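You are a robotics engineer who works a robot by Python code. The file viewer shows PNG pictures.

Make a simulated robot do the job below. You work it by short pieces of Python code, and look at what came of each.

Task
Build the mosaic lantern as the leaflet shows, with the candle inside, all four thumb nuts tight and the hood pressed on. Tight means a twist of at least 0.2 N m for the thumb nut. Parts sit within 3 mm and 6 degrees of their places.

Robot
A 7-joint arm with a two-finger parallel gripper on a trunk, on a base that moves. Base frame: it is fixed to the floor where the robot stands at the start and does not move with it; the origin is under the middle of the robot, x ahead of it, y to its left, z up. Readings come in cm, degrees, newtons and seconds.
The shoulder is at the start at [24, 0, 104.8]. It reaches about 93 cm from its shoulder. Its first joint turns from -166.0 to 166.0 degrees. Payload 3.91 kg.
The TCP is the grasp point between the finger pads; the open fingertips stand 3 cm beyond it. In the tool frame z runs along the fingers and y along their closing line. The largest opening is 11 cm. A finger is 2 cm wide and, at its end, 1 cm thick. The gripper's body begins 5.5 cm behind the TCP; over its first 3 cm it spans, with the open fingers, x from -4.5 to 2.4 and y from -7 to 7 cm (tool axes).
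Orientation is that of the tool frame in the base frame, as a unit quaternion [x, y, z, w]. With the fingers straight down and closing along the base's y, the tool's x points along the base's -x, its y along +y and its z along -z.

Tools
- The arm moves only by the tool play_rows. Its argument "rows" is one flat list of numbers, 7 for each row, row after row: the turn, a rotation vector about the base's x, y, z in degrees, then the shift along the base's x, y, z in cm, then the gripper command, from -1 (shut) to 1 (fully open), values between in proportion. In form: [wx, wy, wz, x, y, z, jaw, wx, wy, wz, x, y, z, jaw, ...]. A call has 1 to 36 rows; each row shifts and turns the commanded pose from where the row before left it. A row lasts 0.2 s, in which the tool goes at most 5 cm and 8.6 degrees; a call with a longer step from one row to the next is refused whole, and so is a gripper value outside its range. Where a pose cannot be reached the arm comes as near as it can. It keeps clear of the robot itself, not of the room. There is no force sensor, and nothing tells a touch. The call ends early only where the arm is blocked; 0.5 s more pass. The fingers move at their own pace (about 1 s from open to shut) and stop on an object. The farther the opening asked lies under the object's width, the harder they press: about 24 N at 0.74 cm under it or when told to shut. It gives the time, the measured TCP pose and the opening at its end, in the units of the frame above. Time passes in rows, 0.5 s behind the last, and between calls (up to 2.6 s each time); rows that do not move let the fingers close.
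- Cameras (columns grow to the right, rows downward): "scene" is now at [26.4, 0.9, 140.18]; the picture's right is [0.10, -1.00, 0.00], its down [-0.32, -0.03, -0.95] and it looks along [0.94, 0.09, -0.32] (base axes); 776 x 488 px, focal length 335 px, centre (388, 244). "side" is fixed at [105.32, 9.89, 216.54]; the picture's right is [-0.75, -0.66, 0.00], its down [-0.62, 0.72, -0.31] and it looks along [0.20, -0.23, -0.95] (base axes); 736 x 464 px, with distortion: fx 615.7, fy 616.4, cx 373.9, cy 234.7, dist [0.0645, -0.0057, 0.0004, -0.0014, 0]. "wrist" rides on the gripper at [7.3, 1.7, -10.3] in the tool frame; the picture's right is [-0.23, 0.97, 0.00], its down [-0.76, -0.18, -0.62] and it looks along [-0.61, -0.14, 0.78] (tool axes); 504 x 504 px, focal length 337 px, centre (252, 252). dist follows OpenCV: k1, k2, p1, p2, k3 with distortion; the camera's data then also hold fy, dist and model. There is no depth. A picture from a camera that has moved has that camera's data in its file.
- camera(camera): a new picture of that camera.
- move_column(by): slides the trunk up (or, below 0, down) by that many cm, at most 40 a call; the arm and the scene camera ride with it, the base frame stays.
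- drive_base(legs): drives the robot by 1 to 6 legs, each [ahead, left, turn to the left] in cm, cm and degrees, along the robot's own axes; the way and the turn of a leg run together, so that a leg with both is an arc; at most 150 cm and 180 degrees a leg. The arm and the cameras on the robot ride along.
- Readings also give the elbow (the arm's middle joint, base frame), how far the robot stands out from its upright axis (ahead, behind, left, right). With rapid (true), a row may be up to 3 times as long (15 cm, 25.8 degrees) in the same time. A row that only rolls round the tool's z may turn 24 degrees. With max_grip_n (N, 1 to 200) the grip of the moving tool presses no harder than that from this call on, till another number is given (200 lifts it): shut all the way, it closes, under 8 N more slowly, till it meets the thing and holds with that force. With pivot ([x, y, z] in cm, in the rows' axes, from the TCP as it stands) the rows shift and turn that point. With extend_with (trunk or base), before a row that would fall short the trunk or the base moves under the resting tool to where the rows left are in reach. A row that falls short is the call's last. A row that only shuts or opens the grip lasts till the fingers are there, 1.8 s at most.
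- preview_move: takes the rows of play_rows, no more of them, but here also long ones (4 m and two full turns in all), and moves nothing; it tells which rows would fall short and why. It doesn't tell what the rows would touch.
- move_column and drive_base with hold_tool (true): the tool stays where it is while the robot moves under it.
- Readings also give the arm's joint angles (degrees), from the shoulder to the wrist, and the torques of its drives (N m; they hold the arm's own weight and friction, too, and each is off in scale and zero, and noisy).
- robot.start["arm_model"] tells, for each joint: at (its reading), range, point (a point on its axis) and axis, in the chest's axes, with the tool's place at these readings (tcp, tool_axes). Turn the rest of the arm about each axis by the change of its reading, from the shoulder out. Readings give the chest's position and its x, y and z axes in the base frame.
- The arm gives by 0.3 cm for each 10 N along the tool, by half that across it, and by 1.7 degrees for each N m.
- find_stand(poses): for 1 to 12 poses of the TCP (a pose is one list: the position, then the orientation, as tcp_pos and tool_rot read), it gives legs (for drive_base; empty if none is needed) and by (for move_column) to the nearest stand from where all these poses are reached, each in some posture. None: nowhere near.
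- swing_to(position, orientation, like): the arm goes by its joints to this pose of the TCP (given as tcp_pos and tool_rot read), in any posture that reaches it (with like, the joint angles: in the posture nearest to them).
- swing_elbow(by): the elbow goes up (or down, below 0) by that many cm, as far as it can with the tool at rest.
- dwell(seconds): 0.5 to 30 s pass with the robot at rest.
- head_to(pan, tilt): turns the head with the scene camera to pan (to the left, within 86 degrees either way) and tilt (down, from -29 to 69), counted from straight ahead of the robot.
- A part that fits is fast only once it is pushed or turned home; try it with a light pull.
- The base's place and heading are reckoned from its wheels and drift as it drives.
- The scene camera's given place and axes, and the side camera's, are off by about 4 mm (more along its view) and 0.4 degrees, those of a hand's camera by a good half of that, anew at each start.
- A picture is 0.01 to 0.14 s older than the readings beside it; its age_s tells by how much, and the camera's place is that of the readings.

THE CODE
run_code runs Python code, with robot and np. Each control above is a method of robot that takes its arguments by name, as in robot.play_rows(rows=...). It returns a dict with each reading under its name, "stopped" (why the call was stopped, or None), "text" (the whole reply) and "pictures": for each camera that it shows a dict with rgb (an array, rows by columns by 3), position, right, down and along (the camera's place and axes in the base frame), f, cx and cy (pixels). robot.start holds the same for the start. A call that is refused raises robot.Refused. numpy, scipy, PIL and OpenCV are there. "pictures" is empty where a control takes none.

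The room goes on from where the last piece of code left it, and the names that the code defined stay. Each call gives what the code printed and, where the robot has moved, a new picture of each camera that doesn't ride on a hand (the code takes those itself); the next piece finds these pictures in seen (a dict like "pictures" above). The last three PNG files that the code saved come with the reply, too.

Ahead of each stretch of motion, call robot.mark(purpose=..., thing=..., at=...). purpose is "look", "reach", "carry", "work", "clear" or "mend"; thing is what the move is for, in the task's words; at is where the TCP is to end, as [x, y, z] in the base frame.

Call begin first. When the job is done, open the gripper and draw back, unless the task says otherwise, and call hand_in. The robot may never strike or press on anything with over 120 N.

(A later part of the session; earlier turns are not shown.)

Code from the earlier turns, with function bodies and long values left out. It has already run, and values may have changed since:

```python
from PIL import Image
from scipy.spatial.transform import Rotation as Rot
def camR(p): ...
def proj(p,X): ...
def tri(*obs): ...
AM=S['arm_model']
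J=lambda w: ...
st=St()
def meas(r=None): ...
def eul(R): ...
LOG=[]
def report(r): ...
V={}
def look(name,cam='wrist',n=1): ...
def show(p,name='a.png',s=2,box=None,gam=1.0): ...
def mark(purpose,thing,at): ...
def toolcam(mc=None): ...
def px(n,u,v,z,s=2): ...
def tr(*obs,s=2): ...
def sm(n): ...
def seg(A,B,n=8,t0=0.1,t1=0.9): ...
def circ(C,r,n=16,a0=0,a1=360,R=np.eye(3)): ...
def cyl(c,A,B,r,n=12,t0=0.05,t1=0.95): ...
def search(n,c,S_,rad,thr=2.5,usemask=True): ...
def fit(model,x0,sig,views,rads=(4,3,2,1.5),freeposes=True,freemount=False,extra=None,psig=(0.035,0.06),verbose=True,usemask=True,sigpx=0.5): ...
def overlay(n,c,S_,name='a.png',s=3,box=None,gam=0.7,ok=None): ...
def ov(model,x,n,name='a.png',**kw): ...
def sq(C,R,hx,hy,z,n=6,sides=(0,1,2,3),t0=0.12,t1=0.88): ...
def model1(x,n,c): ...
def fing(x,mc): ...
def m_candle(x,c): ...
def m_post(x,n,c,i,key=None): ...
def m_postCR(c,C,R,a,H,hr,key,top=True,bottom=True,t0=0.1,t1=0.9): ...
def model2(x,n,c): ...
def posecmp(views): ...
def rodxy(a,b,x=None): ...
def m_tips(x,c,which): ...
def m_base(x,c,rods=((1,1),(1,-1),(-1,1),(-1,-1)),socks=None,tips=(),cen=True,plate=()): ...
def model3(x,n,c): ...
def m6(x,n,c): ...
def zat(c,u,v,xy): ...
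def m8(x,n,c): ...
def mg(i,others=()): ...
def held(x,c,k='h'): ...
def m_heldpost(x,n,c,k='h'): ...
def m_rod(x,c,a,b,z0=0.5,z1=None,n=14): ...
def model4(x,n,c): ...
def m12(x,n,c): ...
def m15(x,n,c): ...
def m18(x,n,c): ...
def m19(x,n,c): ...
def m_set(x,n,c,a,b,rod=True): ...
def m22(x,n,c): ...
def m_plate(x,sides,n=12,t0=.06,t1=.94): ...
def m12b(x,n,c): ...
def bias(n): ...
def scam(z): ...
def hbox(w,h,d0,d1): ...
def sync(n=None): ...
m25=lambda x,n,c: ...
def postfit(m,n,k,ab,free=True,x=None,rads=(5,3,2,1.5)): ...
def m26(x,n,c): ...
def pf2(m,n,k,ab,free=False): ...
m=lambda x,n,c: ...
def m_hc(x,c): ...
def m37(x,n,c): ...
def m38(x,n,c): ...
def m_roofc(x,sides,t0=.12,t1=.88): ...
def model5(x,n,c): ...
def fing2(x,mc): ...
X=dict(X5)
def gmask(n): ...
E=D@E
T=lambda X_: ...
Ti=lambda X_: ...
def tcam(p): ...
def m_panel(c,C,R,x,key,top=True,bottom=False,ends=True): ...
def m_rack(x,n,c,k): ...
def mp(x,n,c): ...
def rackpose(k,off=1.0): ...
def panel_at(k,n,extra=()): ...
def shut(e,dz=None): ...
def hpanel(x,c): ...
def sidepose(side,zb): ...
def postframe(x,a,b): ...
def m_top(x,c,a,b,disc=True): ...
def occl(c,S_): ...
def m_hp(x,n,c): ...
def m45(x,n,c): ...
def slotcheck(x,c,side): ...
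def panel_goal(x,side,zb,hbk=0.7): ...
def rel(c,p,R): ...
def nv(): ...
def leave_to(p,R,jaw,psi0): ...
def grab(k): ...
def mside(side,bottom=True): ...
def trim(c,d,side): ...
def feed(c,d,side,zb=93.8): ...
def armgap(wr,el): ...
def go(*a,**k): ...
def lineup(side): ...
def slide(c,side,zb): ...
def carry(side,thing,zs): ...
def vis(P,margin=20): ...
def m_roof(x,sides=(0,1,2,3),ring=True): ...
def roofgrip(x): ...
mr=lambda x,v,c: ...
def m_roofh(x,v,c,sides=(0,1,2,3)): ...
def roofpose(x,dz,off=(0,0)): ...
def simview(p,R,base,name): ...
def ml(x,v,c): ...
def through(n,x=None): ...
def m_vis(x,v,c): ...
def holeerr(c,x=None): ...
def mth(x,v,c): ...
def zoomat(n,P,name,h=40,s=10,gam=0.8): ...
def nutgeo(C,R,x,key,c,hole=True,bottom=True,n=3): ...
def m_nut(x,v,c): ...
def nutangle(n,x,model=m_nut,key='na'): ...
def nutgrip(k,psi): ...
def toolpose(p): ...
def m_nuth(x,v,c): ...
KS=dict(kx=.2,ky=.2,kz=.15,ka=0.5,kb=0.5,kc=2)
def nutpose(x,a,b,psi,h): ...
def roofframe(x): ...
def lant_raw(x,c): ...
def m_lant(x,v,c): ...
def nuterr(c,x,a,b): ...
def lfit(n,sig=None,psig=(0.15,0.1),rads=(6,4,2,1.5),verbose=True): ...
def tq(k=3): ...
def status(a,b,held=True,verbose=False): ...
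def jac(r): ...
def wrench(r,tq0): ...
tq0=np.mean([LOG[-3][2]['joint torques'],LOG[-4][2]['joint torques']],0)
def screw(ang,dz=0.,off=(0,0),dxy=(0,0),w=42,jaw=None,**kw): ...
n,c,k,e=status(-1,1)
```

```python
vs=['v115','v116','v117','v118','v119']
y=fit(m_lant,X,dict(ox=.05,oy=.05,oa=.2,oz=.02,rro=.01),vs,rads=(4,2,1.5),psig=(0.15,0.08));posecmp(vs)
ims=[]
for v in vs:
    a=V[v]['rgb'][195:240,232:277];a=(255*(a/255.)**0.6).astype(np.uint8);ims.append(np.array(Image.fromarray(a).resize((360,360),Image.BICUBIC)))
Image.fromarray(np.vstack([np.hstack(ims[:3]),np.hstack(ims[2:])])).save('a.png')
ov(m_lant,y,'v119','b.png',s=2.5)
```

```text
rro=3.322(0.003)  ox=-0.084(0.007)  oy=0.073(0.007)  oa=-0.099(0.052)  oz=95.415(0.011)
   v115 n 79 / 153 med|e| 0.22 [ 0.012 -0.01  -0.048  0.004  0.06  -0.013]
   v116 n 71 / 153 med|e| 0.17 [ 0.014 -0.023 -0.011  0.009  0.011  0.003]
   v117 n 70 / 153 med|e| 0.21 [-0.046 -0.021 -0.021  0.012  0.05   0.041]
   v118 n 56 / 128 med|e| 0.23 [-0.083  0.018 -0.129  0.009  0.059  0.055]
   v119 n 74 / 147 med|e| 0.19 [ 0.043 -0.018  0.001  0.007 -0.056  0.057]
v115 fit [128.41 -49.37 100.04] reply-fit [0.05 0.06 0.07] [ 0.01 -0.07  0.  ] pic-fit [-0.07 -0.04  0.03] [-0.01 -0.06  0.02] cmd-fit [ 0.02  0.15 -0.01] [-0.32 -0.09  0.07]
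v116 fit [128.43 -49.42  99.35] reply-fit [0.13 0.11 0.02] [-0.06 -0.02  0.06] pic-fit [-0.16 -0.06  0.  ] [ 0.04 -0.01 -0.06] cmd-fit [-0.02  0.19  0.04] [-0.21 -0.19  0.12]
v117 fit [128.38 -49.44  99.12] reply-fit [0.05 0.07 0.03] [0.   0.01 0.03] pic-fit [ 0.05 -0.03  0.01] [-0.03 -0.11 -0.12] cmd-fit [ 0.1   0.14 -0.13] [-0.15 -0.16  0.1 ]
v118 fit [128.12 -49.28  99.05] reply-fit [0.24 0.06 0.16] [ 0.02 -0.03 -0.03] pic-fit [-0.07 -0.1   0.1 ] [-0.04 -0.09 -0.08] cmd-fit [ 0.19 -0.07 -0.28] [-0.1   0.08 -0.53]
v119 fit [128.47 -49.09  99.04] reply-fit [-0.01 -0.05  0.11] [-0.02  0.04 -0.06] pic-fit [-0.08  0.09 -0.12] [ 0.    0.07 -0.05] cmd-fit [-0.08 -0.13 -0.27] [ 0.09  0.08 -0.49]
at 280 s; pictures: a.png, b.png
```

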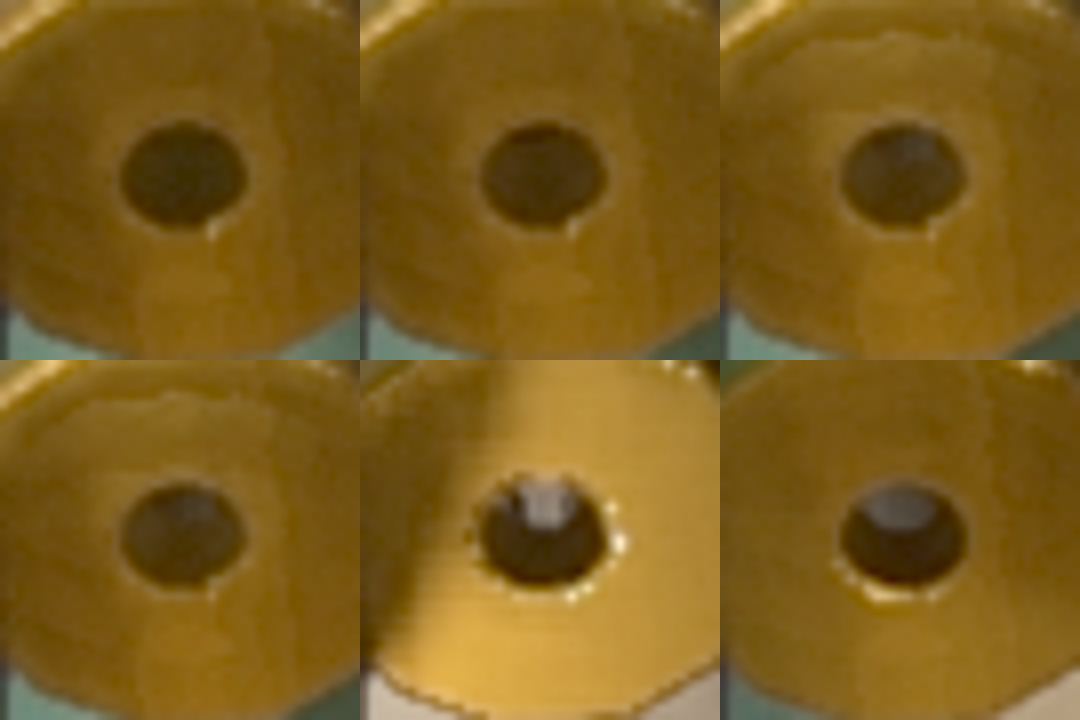

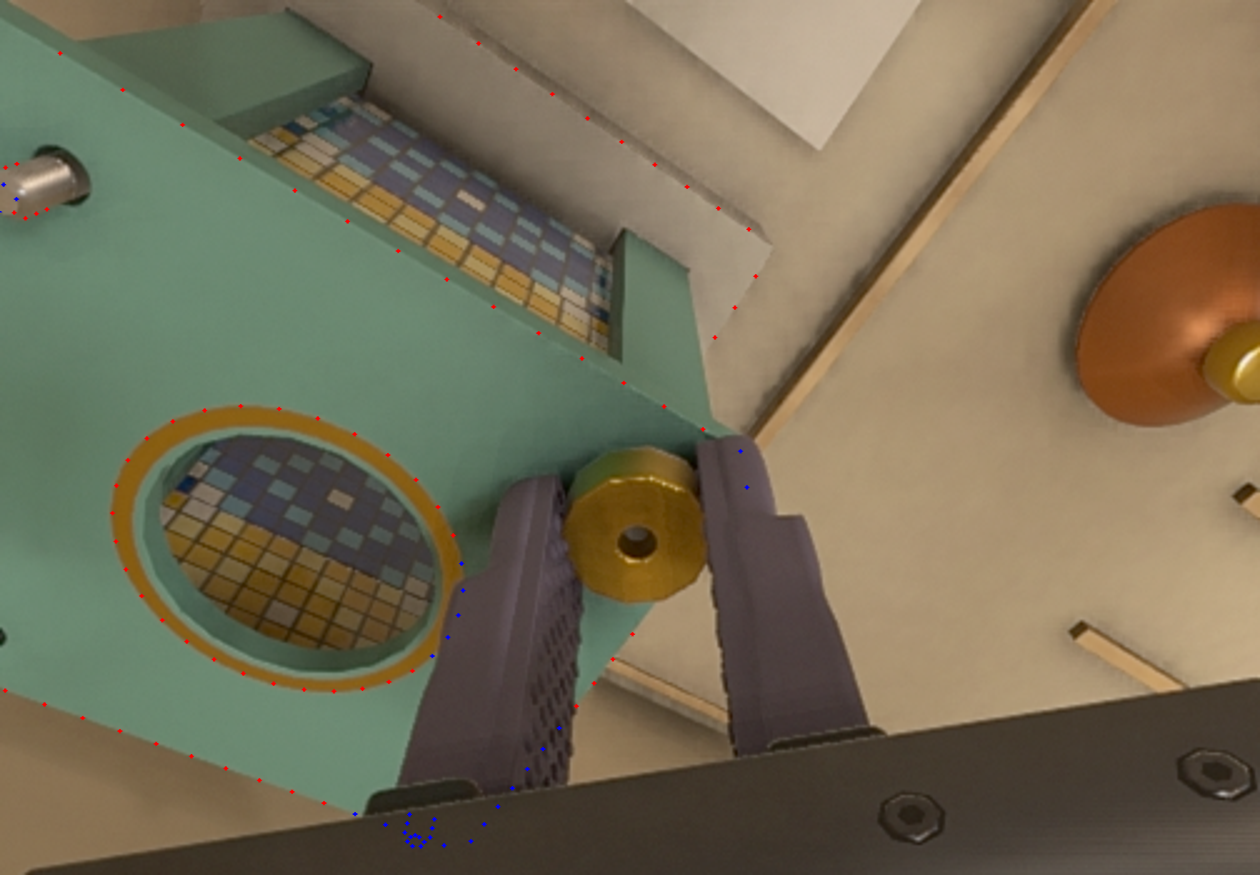

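```python
X.update({k:y[k] for k in('ox','oy','oa','oz','rro')})
c=fit.last['v119'][0];cp=c['position'];Rc=camR(c)
def cube(s,z0,z1): return np.array([cp+Rc.T@[a*s,b*s,z] for z in(z0,z1) for a,b in((-1,-1),(-1,1),(1,1),(1,-1))])
K=cube(1.25,-0.1,-2.6)
overlay('sc_n1',V['sc_n1'],K,'a.png',s=12,box=(370,90,430,150))
overlay('sd_n1',V['sd_n1'],K,'b.png',s=12,box=(410,125,470,185))
print(K.round(2),((K-c['t'])@c['R']).round(2))
show(V['sd_n1'],'c.png',8,(400,150,500,250),0.8)
rod=np.array([np.r_[rodxy(a,b,X),96.73] for a,b in((1,-1),(1,1),(-1,-1))]);print(proj(V['sc_n1'],rod),proj(V['sd_n1'],rod))
```

```text
[[121.69 -55.02 108.46]
 [123.35 -53.97 110.01]
 [122.01 -51.86 110.  ]
 [120.35 -52.91 108.45]
 [120.38 -55.85 110.42]
 [122.03 -54.79 111.97]
 [120.69 -52.68 111.96]
 [119.04 -53.74 110.41]] [[  8.98   0.65  -9.42]
 [  7.07   0.21 -10.98]
 [  6.5    2.65 -10.97]
 [  8.41   3.09  -9.42]
 [ 10.49   1.01 -11.38]
 [  8.58   0.57 -12.93]
 [  8.02   3.   -12.93]
 [  9.93   3.44 -11.38]]
[[400.362 125.183]
 [359.068 132.852]
 [414.111 152.619]] [[381.604 126.812]
 [356.878 162.788]
 [421.362 149.06 ]]
at 280 s; pictures: a.png, b.png, c.png
```

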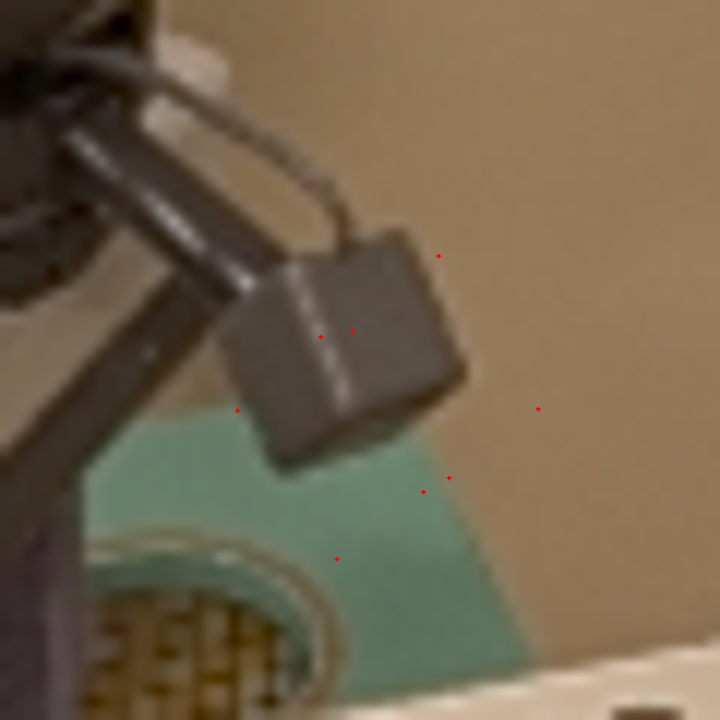

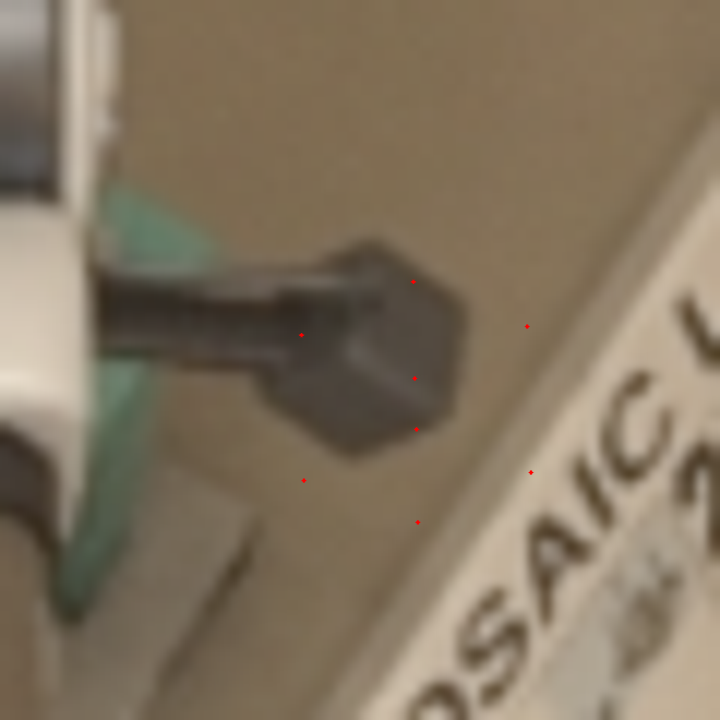

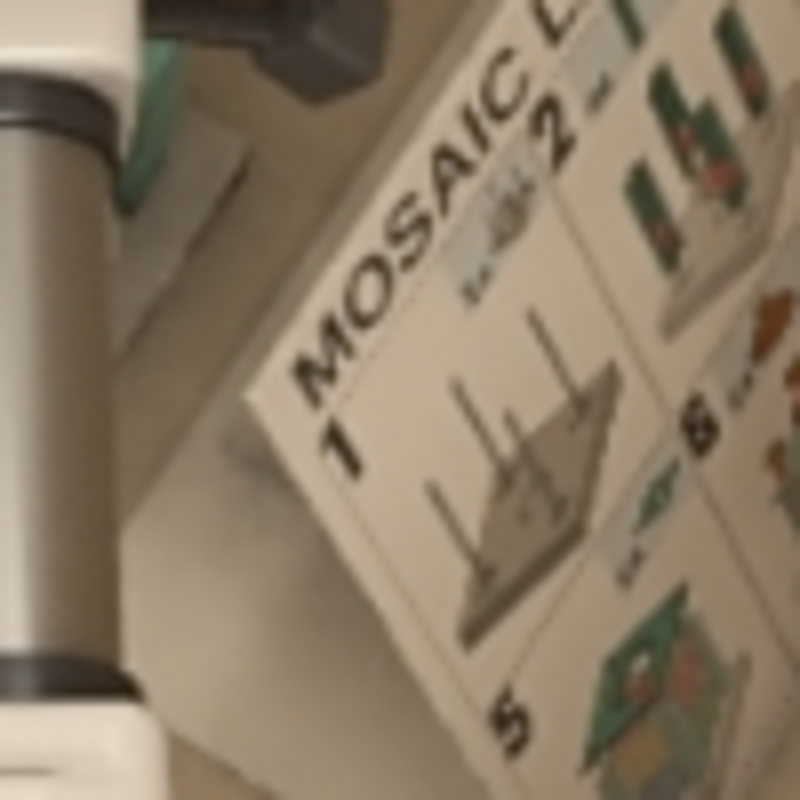

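```python
sc,sd=V['sc_n1'],V['sd_n1']
box_c=tri((sc,370+342/12,90+352/12),(sd,410+360/12,125+350/12));print('box centre',box_c,'model',K.mean(0).round(2))
lc=tri((sc,300+366/6,20+816/6),(sd,400+244/8,150+396/8));print('leaflet corner',lc)
print('leaflet corner corrected',lc[0]-box_c[0]+K.mean(0))
print('right corner',tri((sc,1154/2,232/2),(sd,1071/2,83/2)))
print(vis([118.8,-46.2,106.2],0))
```

```text
box centre (array([122.314, -53.718, 110.57 ]), [0.25, 0.25]) model [121.19 -53.85 110.21]
leaflet corner (array([119.466, -46.3  , 106.635]), [0.39, 0.39])
leaflet corner corrected [118.345 -46.434 106.276]
right corner (array([119.71 , -88.687, 106.403]), [0.19, 0.19])
[('v19', 25.6, [449.0, 343.0], 91), ('v20', 25.4, [448.0, 353.0], 91), ('v71', 20.4, [487.0, 366.0], 91)]
at 280 s; pictures: none, as the robot has not moved
```

```python
screw(-75,dz=0.0,off=(0.07,-0.04),dxy=(0.02,0))
n,c,k,e=status(-1,1);print(wrench(st.r,tq0)[0]);show(V[n],'a.png',2.5,(0,0,504,330),0.7)
def bores(vs,name='b.png'):
    ims=[]
    for v in vs:
        a=V[v]['rgb'][185:250,222:287];a=(255*(a/255.)**0.6).astype(np.uint8);ims.append(np.array(Image.fromarray(a).resize((520,520),Image.BICUBIC)))
    Image.fromarray(np.hstack(ims)).save(name)
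bores(['v119',n])
```

```text
t 282.0 tcp [128.42 -49.21  99.01] eul [-29.71   0.04  -0.22] err [-0.04  0.09  0.24] [-0.22  0.07  0.29] w 2.34 stop None
    q [-49.5, 95.2, 90.5, 90.7, 84.6, 89.4, 153.4] tq [-1.05, 13.73, -6.74, 0.01, 0.02, 0.22, -0.15] elb [105.7 -21.2 119.5] chest z 116.38
v120 psi -29.6 cmd-fit [-0.03  0.02 -0.24] tool z 99.01 nut in hand [ 0.13 -0.01  2.02 -3.28] nut-tip [ 0.06 -0.05 -0.74] w 2.34 tq [-1.05, 13.73, -6.74, 0.01, 0.02, 0.22, -0.15]
[-1.26  0.46 -6.55  0.05 -0.25 -0.03]
at 282 s; pictures: scene, side, a.png, b.png
```

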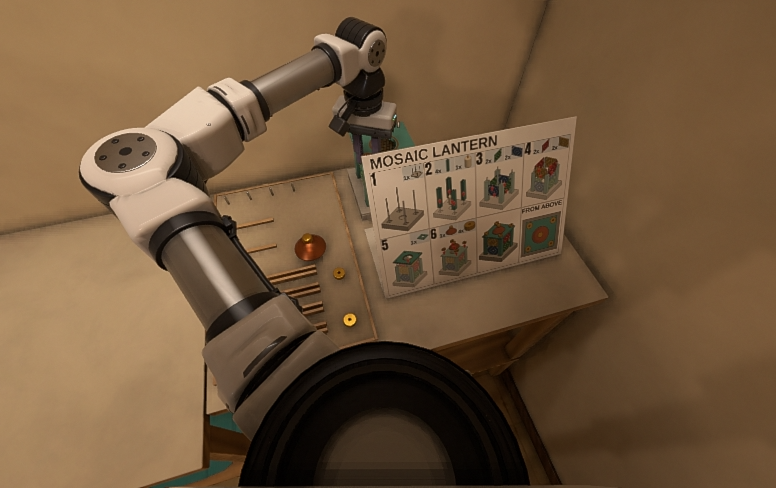

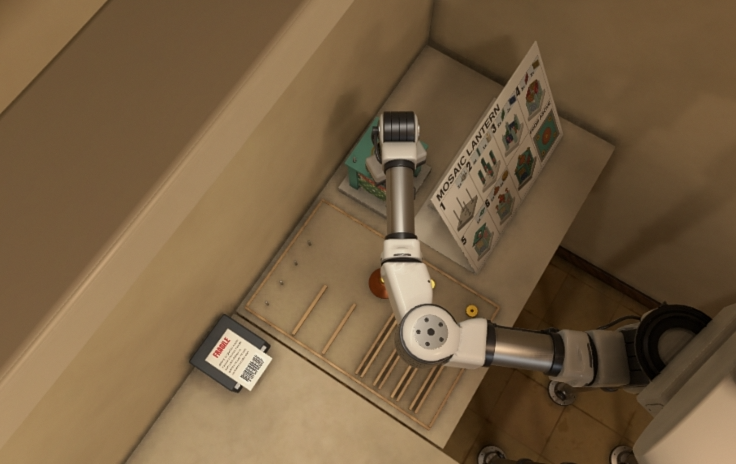

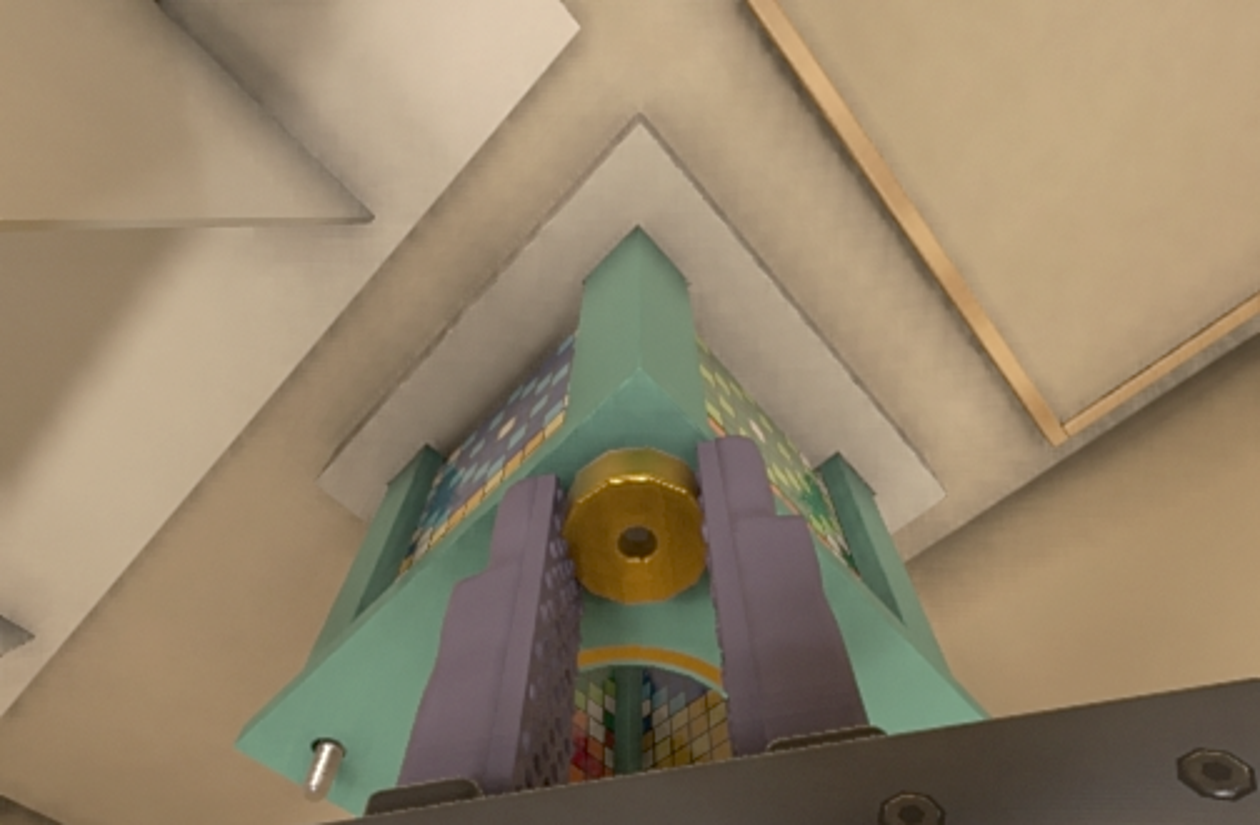

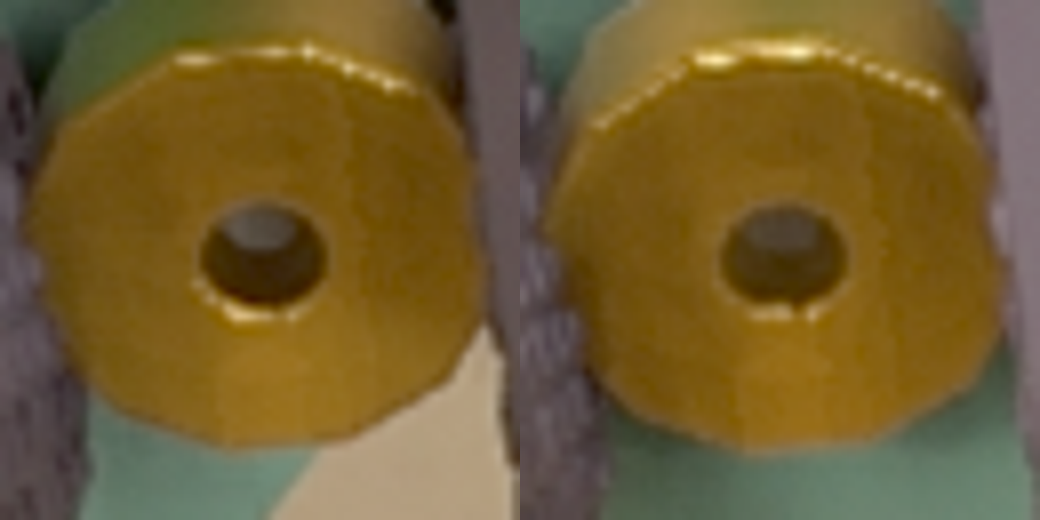

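```python
go(dict(p=st.p+[0,0,0.42],v=1.0))
n,c,k,e=status(-1,1);print(wrench(st.r,tq0)[0]);bores(['v120',n])
L=[(k_,v_['rgb'].shape) for k_,v_ in V.items() if v_['rgb'].shape[1]!=504];print(L)
p=look('scl','scene',n=6);show(p,'a.png',12,(425,215,565,290),0.7)
```

```text
t 282.8 tcp [128.43 -49.21  99.02] eul [-29.82  -0.05  -0.36] err [-0.03  0.09 -0.17] [-0.29  0.22  0.18] w 2.34 stop None
    q [-49.6, 95.2, 90.5, 90.7, 84.5, 89.4, 153.5] tq [-1.75, 19.2, -10.4, -1.39, 0.59, -0.01, -0.14] elb [105.5 -21.1 119.6] chest z 116.36
v121 psi -29.8 cmd-fit [-0.05  0.03  0.18] tool z 99.01 nut in hand [ 0.12 -0.02  2.03 -2.84] nut-tip [ 0.07 -0.07 -0.75] w 2.34 tq [-1.75, 19.2, -10.4, -1.39, 0.59, -0.01, -0.14]
[ 1.45  1.23  4.28  0.04 -0.24 -0.04]
[('s3', (488, 776, 3)), ('s4', (488, 776, 3)), ('d4', (464, 736, 3)), ('s5', (488, 776, 3)), ('d5', (464, 736, 3)), ('sc242', (488, 776, 3)), ('sd242', (464, 736, 3)), ('sc_n1', (488, 776, 3)), ('sd_n1', (464, 736, 3))]
at 283 s; pictures: scene, side, b.png, a.png
```

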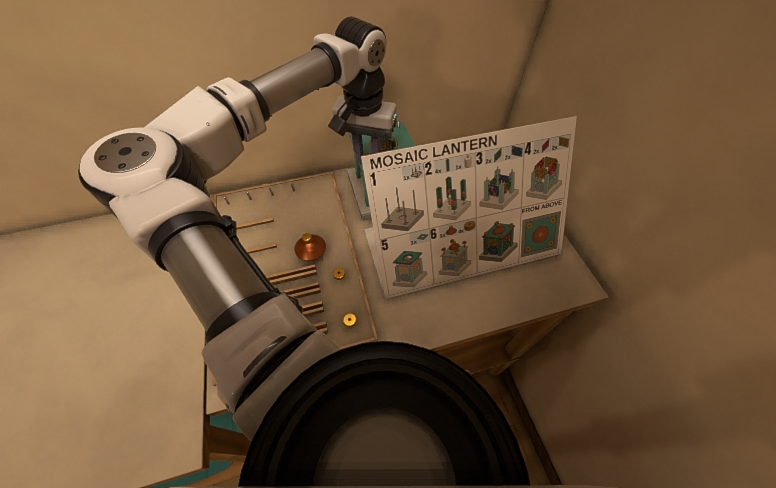

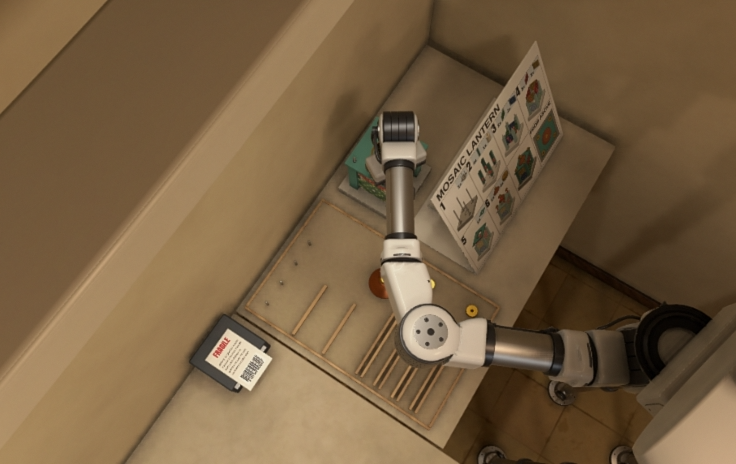

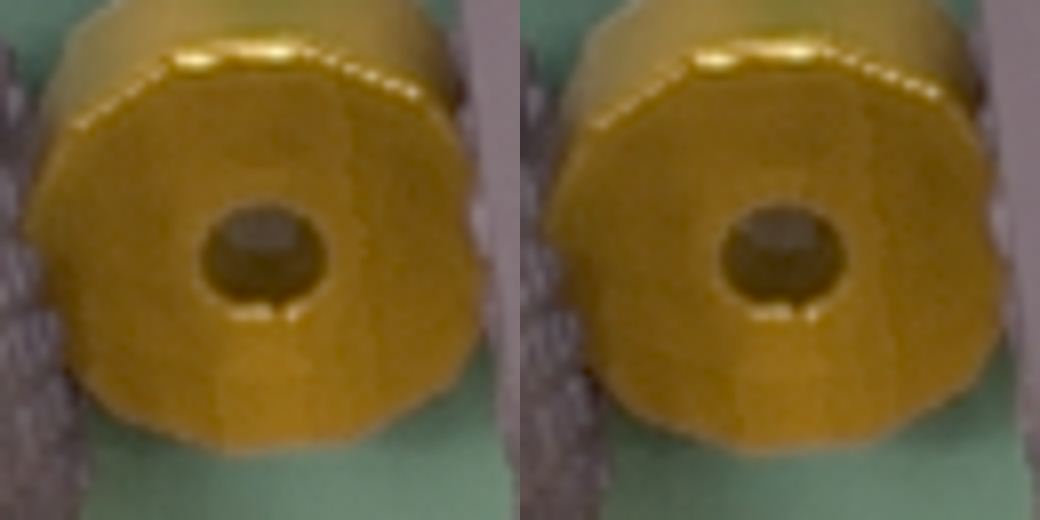

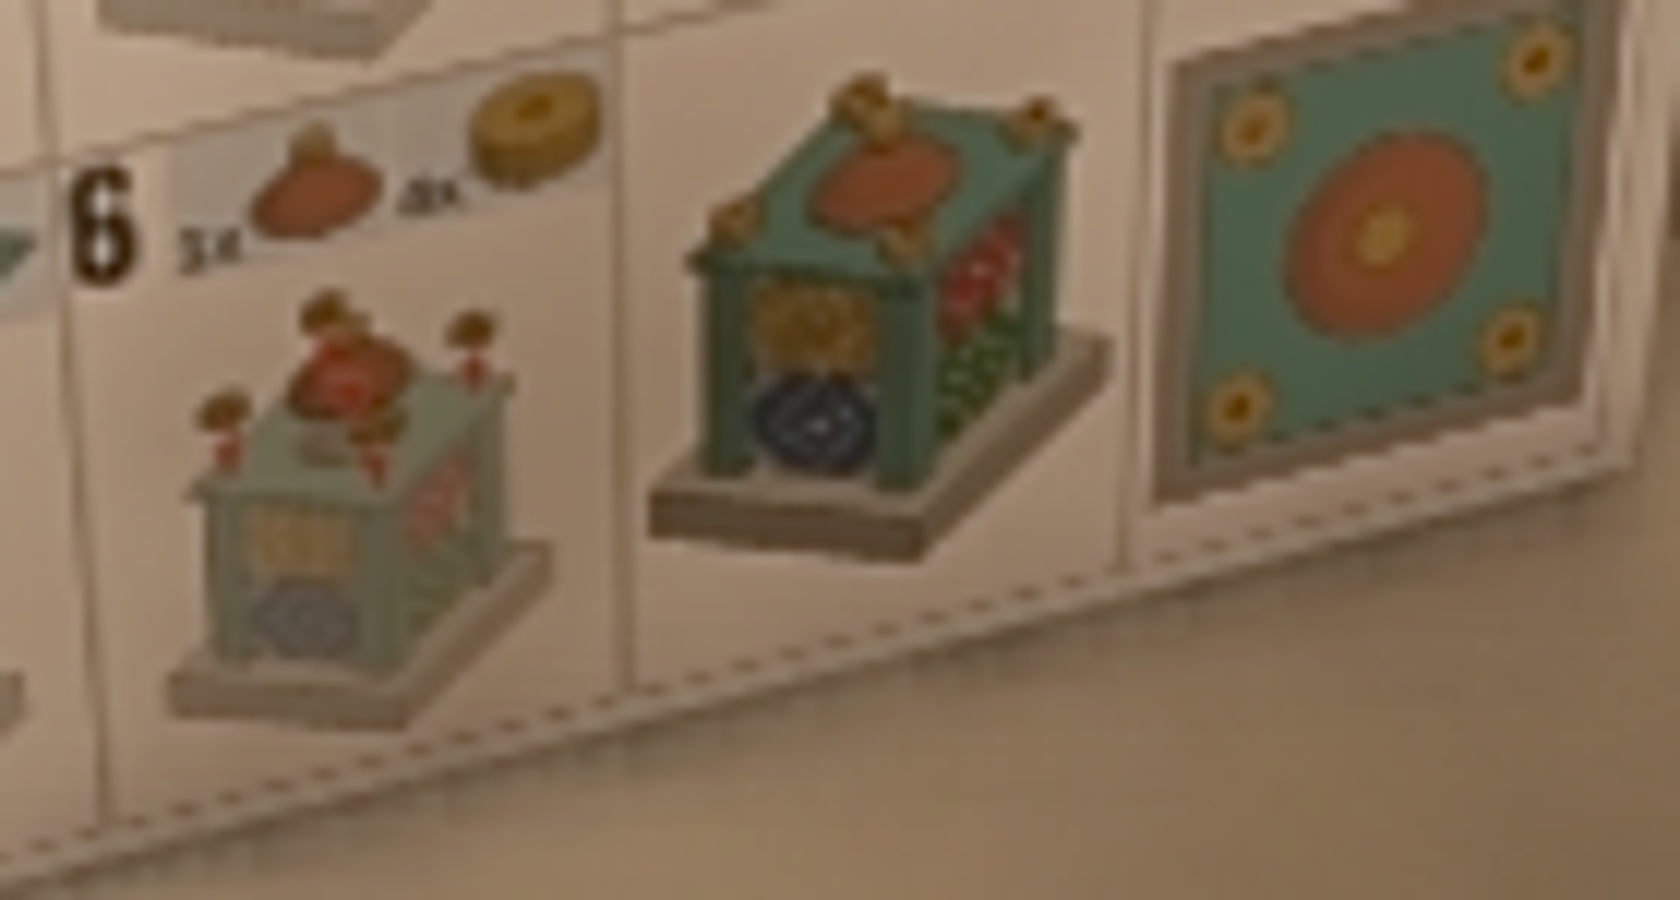

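```python
def rollrows(ang,d,jaw,vmax=23.9):
    """rows for a roll by ang about the vertical tool axis; the shift d (table frame) goes in the gentle first row"""
    ax=-st.R[:,2]@E;s=np.sign(ang);a=abs(ang)
    if a<=17: steps=[a/2,a/2] if a>8.5 else [a]
    else:
        m=int(np.ceil((a-17)/vmax));steps=[8.5]+[(a-17)/m]*m+[8.5]
    rows=[np.r_[ax*s*t,0,0,0,jaw] for t in steps];rows[0][3:6]=np.array(d,float)@E
    st.R=Rot.from_rotvec(-st.R[:,2]*np.radians(ang)).as_matrix()@st.R;st.p=st.p+d;st.jaw=jaw
    return rows
def griprow(jaw): st.jaw=jaw;return [np.r_[np.zeros(6),jaw]]
def play(rows,quiet=False,**kw):
    r=robot.play_rows(rows=[float(x) for x in np.array(rows).ravel()],**kw);st.r=r
    LOG.append((st.p.copy(),st.R.copy(),{k:v for k,v in r.items() if k!='pictures'}))
    if not quiet or r['stopped']: report(r)
    if r['stopped'] or 'out of reach' in r['text']:
        print(r['text']);st.p,st.R=meas();raise RuntimeError('stopped')
    return r
JO,JG=J(3.3),J(2.0)
def cycle(back,fwd,d=(0,0,0),dz=-0.05,jg=None,quiet=True,vmax=23.9):
    jg=JG if jg is None else jg
    rows=griprow(JO)+rollrows(back,np.array(d,float),JO)+griprow(jg)+rollrows(-fwd,np.array([0,0,dz]),jg,vmax)
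    assert len(rows)<=36,len(rows)
    return play(rows,quiet=quiet)
X.update(kx=0.2,ky=0.,kz=1.92)
d=np.array([128.38,-49.26,98.92])-st.p;print(d)
cycle(300,310,d=d,dz=-0.08,quiet=False)
n,c,k,e=status(-1,1);print(wrench(st.r,tq0)[0]);bores(['v121',n])
```

```text
[-0.088  0.04  -0.266]
t 290.6 tcp [128.35 -49.2   98.8 ] eul [-39.86  -0.     0.  ] err [-0.03  0.06 -0.04] [0.   0.   0.14] w 2.49 stop None
    q [-49.6, 94.6, 90.6, 91.1, 85.4, 89.4, 163.2] tq [-0.31, 16.77, -9.44, -0.39, -0.11, 0.1, -0.13] elb [105.7 -20.9 119.5] chest z 116.7
v122 psi -39.8 cmd-fit [-0.03  0.08  0.17] tool z 98.67 nut in hand [ 0.05 -0.01  1.83 -2.86] nut-tip [ 0.04 -0.07 -0.88] w 2.49 tq [-0.31, 16.77, -9.44, -0.39, -0.11, 0.1, -0.13]
[-1.25 -0.54  0.78  0.11 -0.22 -0.05]
at 291 s; pictures: scene, side, b.png
```

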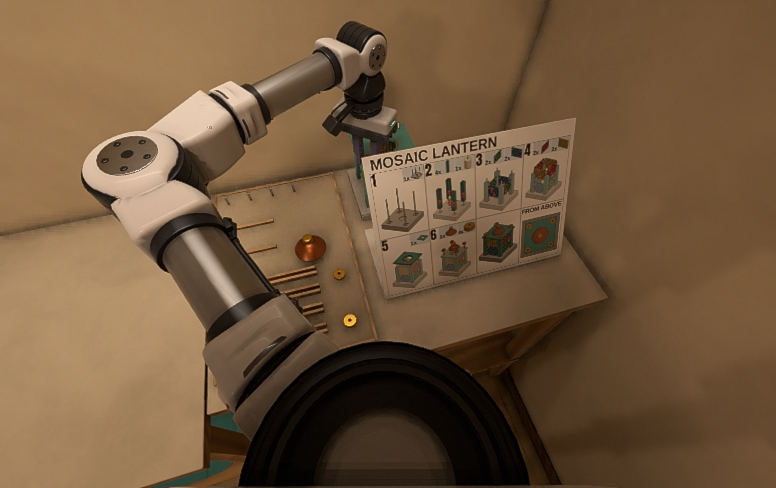

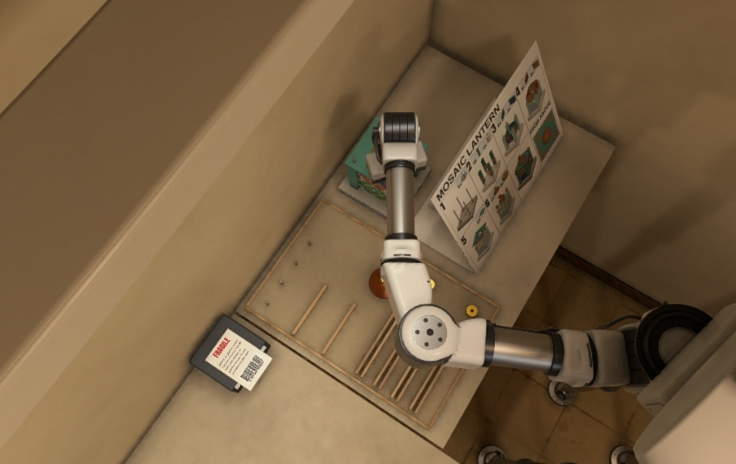

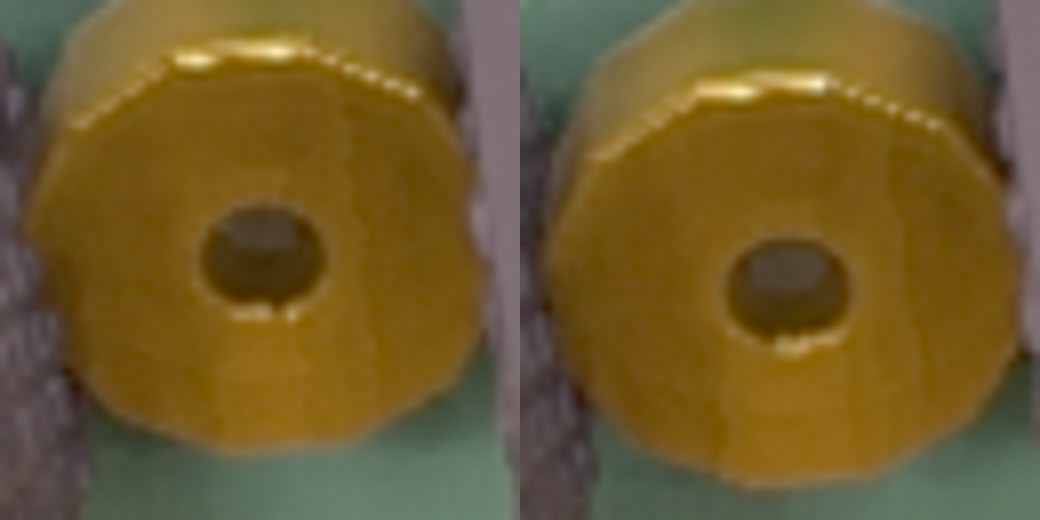

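```python
def nuttop(n,a,b,x=None,z0=None,ret=False):
    """height of the nut's top, from the bore's centre ray met with the rod's axis"""
    x=x or X;y,c=lfit(n,verbose=False);P=rodxy(a,b,y)
    k=fit(m_nuth,dict(X,kx=0.12,kz=1.9),dict(KS,kc=4,kz=0.3),[n],rads=(6,4,2,1.5),freeposes=False,verbose=False)
    C=c['t']+c['R']@[k['kx'],k['ky'],k['kz']];o=c['position'];d=C-o
    t=np.dot(P-o[:2],d[:2])/np.dot(d[:2],d[:2]);Q=o+t*d
    return (Q[2],C[2],np.linalg.norm(Q[:2]-P),(Q-c['t'])@c['R'])
for v in ['v117','v118','v119','v120','v121','v122']:
    r=nuttop(v,-1,1);print(v,np.round(r[:3],3),r[3].round(3))
ims=[]
for v,cy in(('v119',217),('v120',217),('v122',221)):
    a=V[v]['rgb'][cy-12:cy+12,243:267].astype(float);a=np.clip(a*3.2,0,255).astype(np.uint8);ims.append(np.array(Image.fromarray(a).resize((480,480),Image.BICUBIC)))
Image.fromarray(np.hstack(ims)).save('a.png');show(V[n],'b.png',2.5,(0,0,504,330),0.7)
```

```text
v117 [97.225 97.102  0.006] [0.206 0.008 1.893]
v118 [97.148 97.171  0.014] [0.197 0.003 1.901]
v119 [97.125 97.091  0.012] [0.205 0.007 1.906]
v120 [97.113 97.     0.006] [0.203 0.003 1.896]
v121 [97.13  96.996  0.002] [0.215 0.003 1.877]
v122 [96.995 96.807  0.009] [0.137 0.013 1.675]
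at 291 s; pictures: a.png, b.png
```

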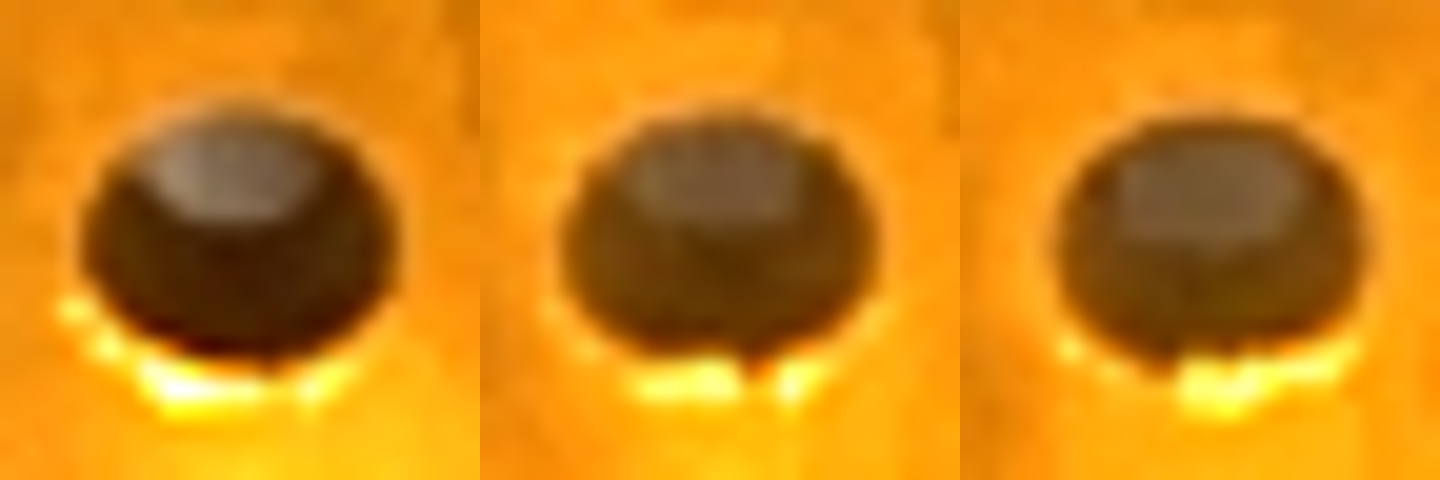

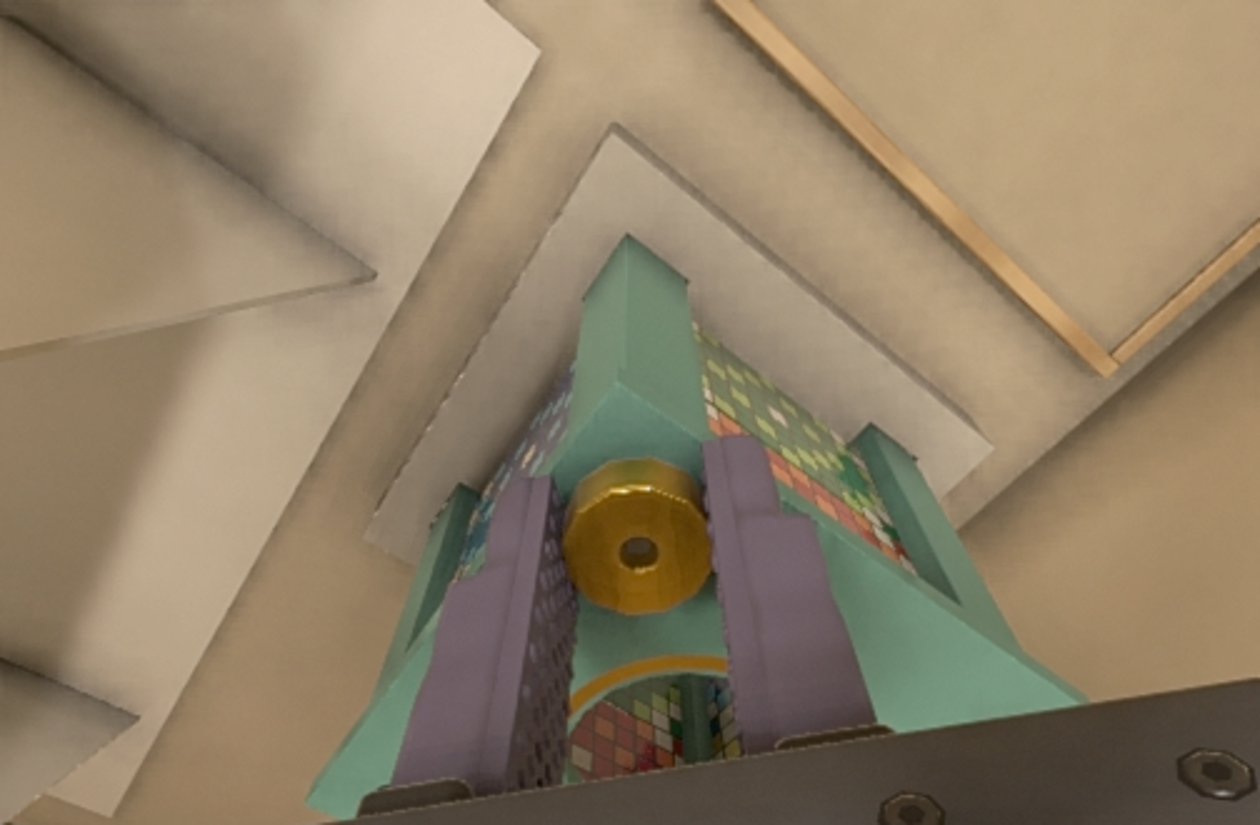

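```python
JG=J(2.22)
HIST=[]
def check(a,b):
    n=nv();r=nuttop(n,a,b);c=fit.last[n][0];y,c=lfit(n,verbose=False);t7=st.r['joint torques'][6]
    print(n,'top %.2f'%r[0],'in hand',r[3].round(2),'tool z %.2f'%c['t'][2],'reply-fit',(meas()[0]-c['t']).round(2),'dpsi %.2f'%((eul(meas()[1])[0]-eul(c['R'])[0]+180)%360-180),'w',st.r['grip_width'],'t7',t7,'j7',st.r['joint angles'][6],'F',wrench(st.r,tq0)[0][:3])
    HIST.append((a,b,r[0],t7));return r[0],t7,n,c
for i in range(3):
    cycle(330,330,d=(0,0,0.12 if i==0 else 0.08),dz=-0.08)
    top,t7,n,c=check(-1,1)
    if top<96.66 or t7>-0.03: break
show(V[n],'a.png',5,(180,140,340,280),0.7)
```

```text
v123 top 96.93 in hand [0.18 0.02 1.85] tool z 98.77 reply-fit [0.05 0.05 0.08] dpsi -0.00 w 2.41 t7 -0.09 j7 163.4 F [-0.83  2.31  1.97]
v124 top 96.84 in hand [0.21 0.01 1.88] tool z 98.71 reply-fit [0.04 0.06 0.09] dpsi 0.04 w 2.42 t7 -0.23 j7 163.7 F [-2.28  0.09  1.63]
v125 top 96.81 in hand [0.16 0.02 1.96] tool z 98.78 reply-fit [0.04 0.05 0.07] dpsi -0.10 w 2.46 t7 -0.14 j7 163.2 F [-1.7   0.89  1.59]
at 316 s; pictures: scene, side, a.png
```

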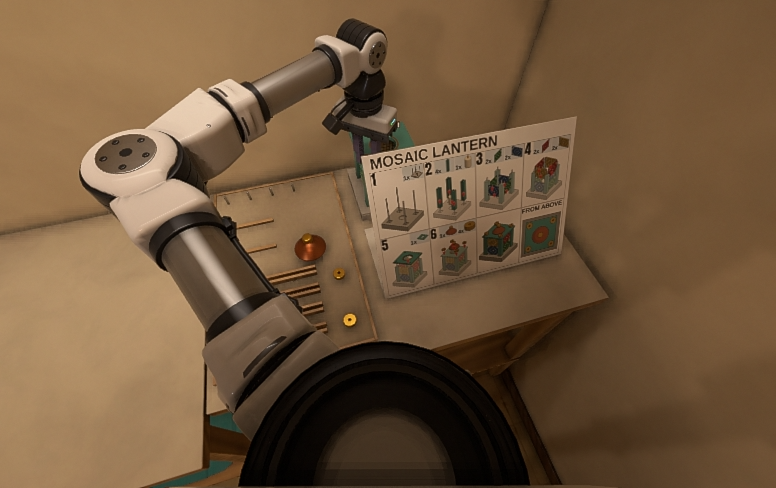

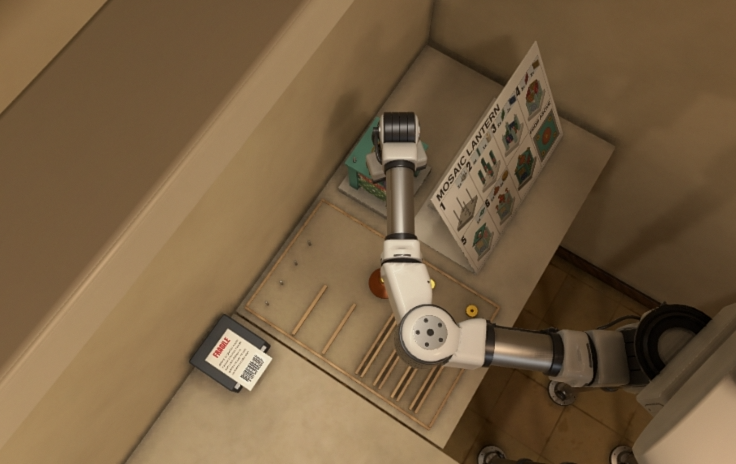

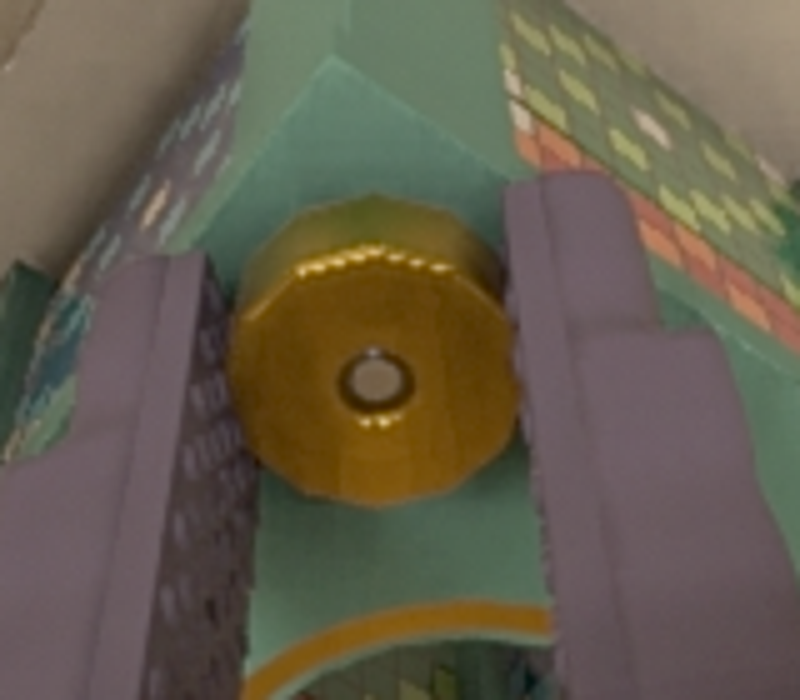

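```python
for i in range(3):
    cycle(330,330,d=(0,0,0.05),dz=-0.08)
    top,t7,n,c=check(-1,1)
    if top<96.56 or t7>-0.03: break
show(V[n],'a.png',5,(180,140,340,280),0.7)
```

```text
v126 top 96.82 in hand [0.24 0.01 1.9 ] tool z 98.71 reply-fit [-0.02  0.05  0.09] dpsi -0.08 w 2.48 t7 -0.15 j7 163.6 F [-0.78  2.81  1.04]
v127 top 96.81 in hand [0.17 0.02 1.89] tool z 98.70 reply-fit [-0.01  0.06  0.11] dpsi -0.08 w 2.52 t7 -0.06 j7 163.2 F [-1.57 -0.79  0.9 ]
v128 top 96.81 in hand [0.14 0.02 1.91] tool z 98.72 reply-fit [-0.01  0.06  0.1 ] dpsi -0.13 w 2.52 t7 -0.12 j7 163.4 F [-1.37 -0.2   0.41]
at 341 s; pictures: scene, side, a.png
```

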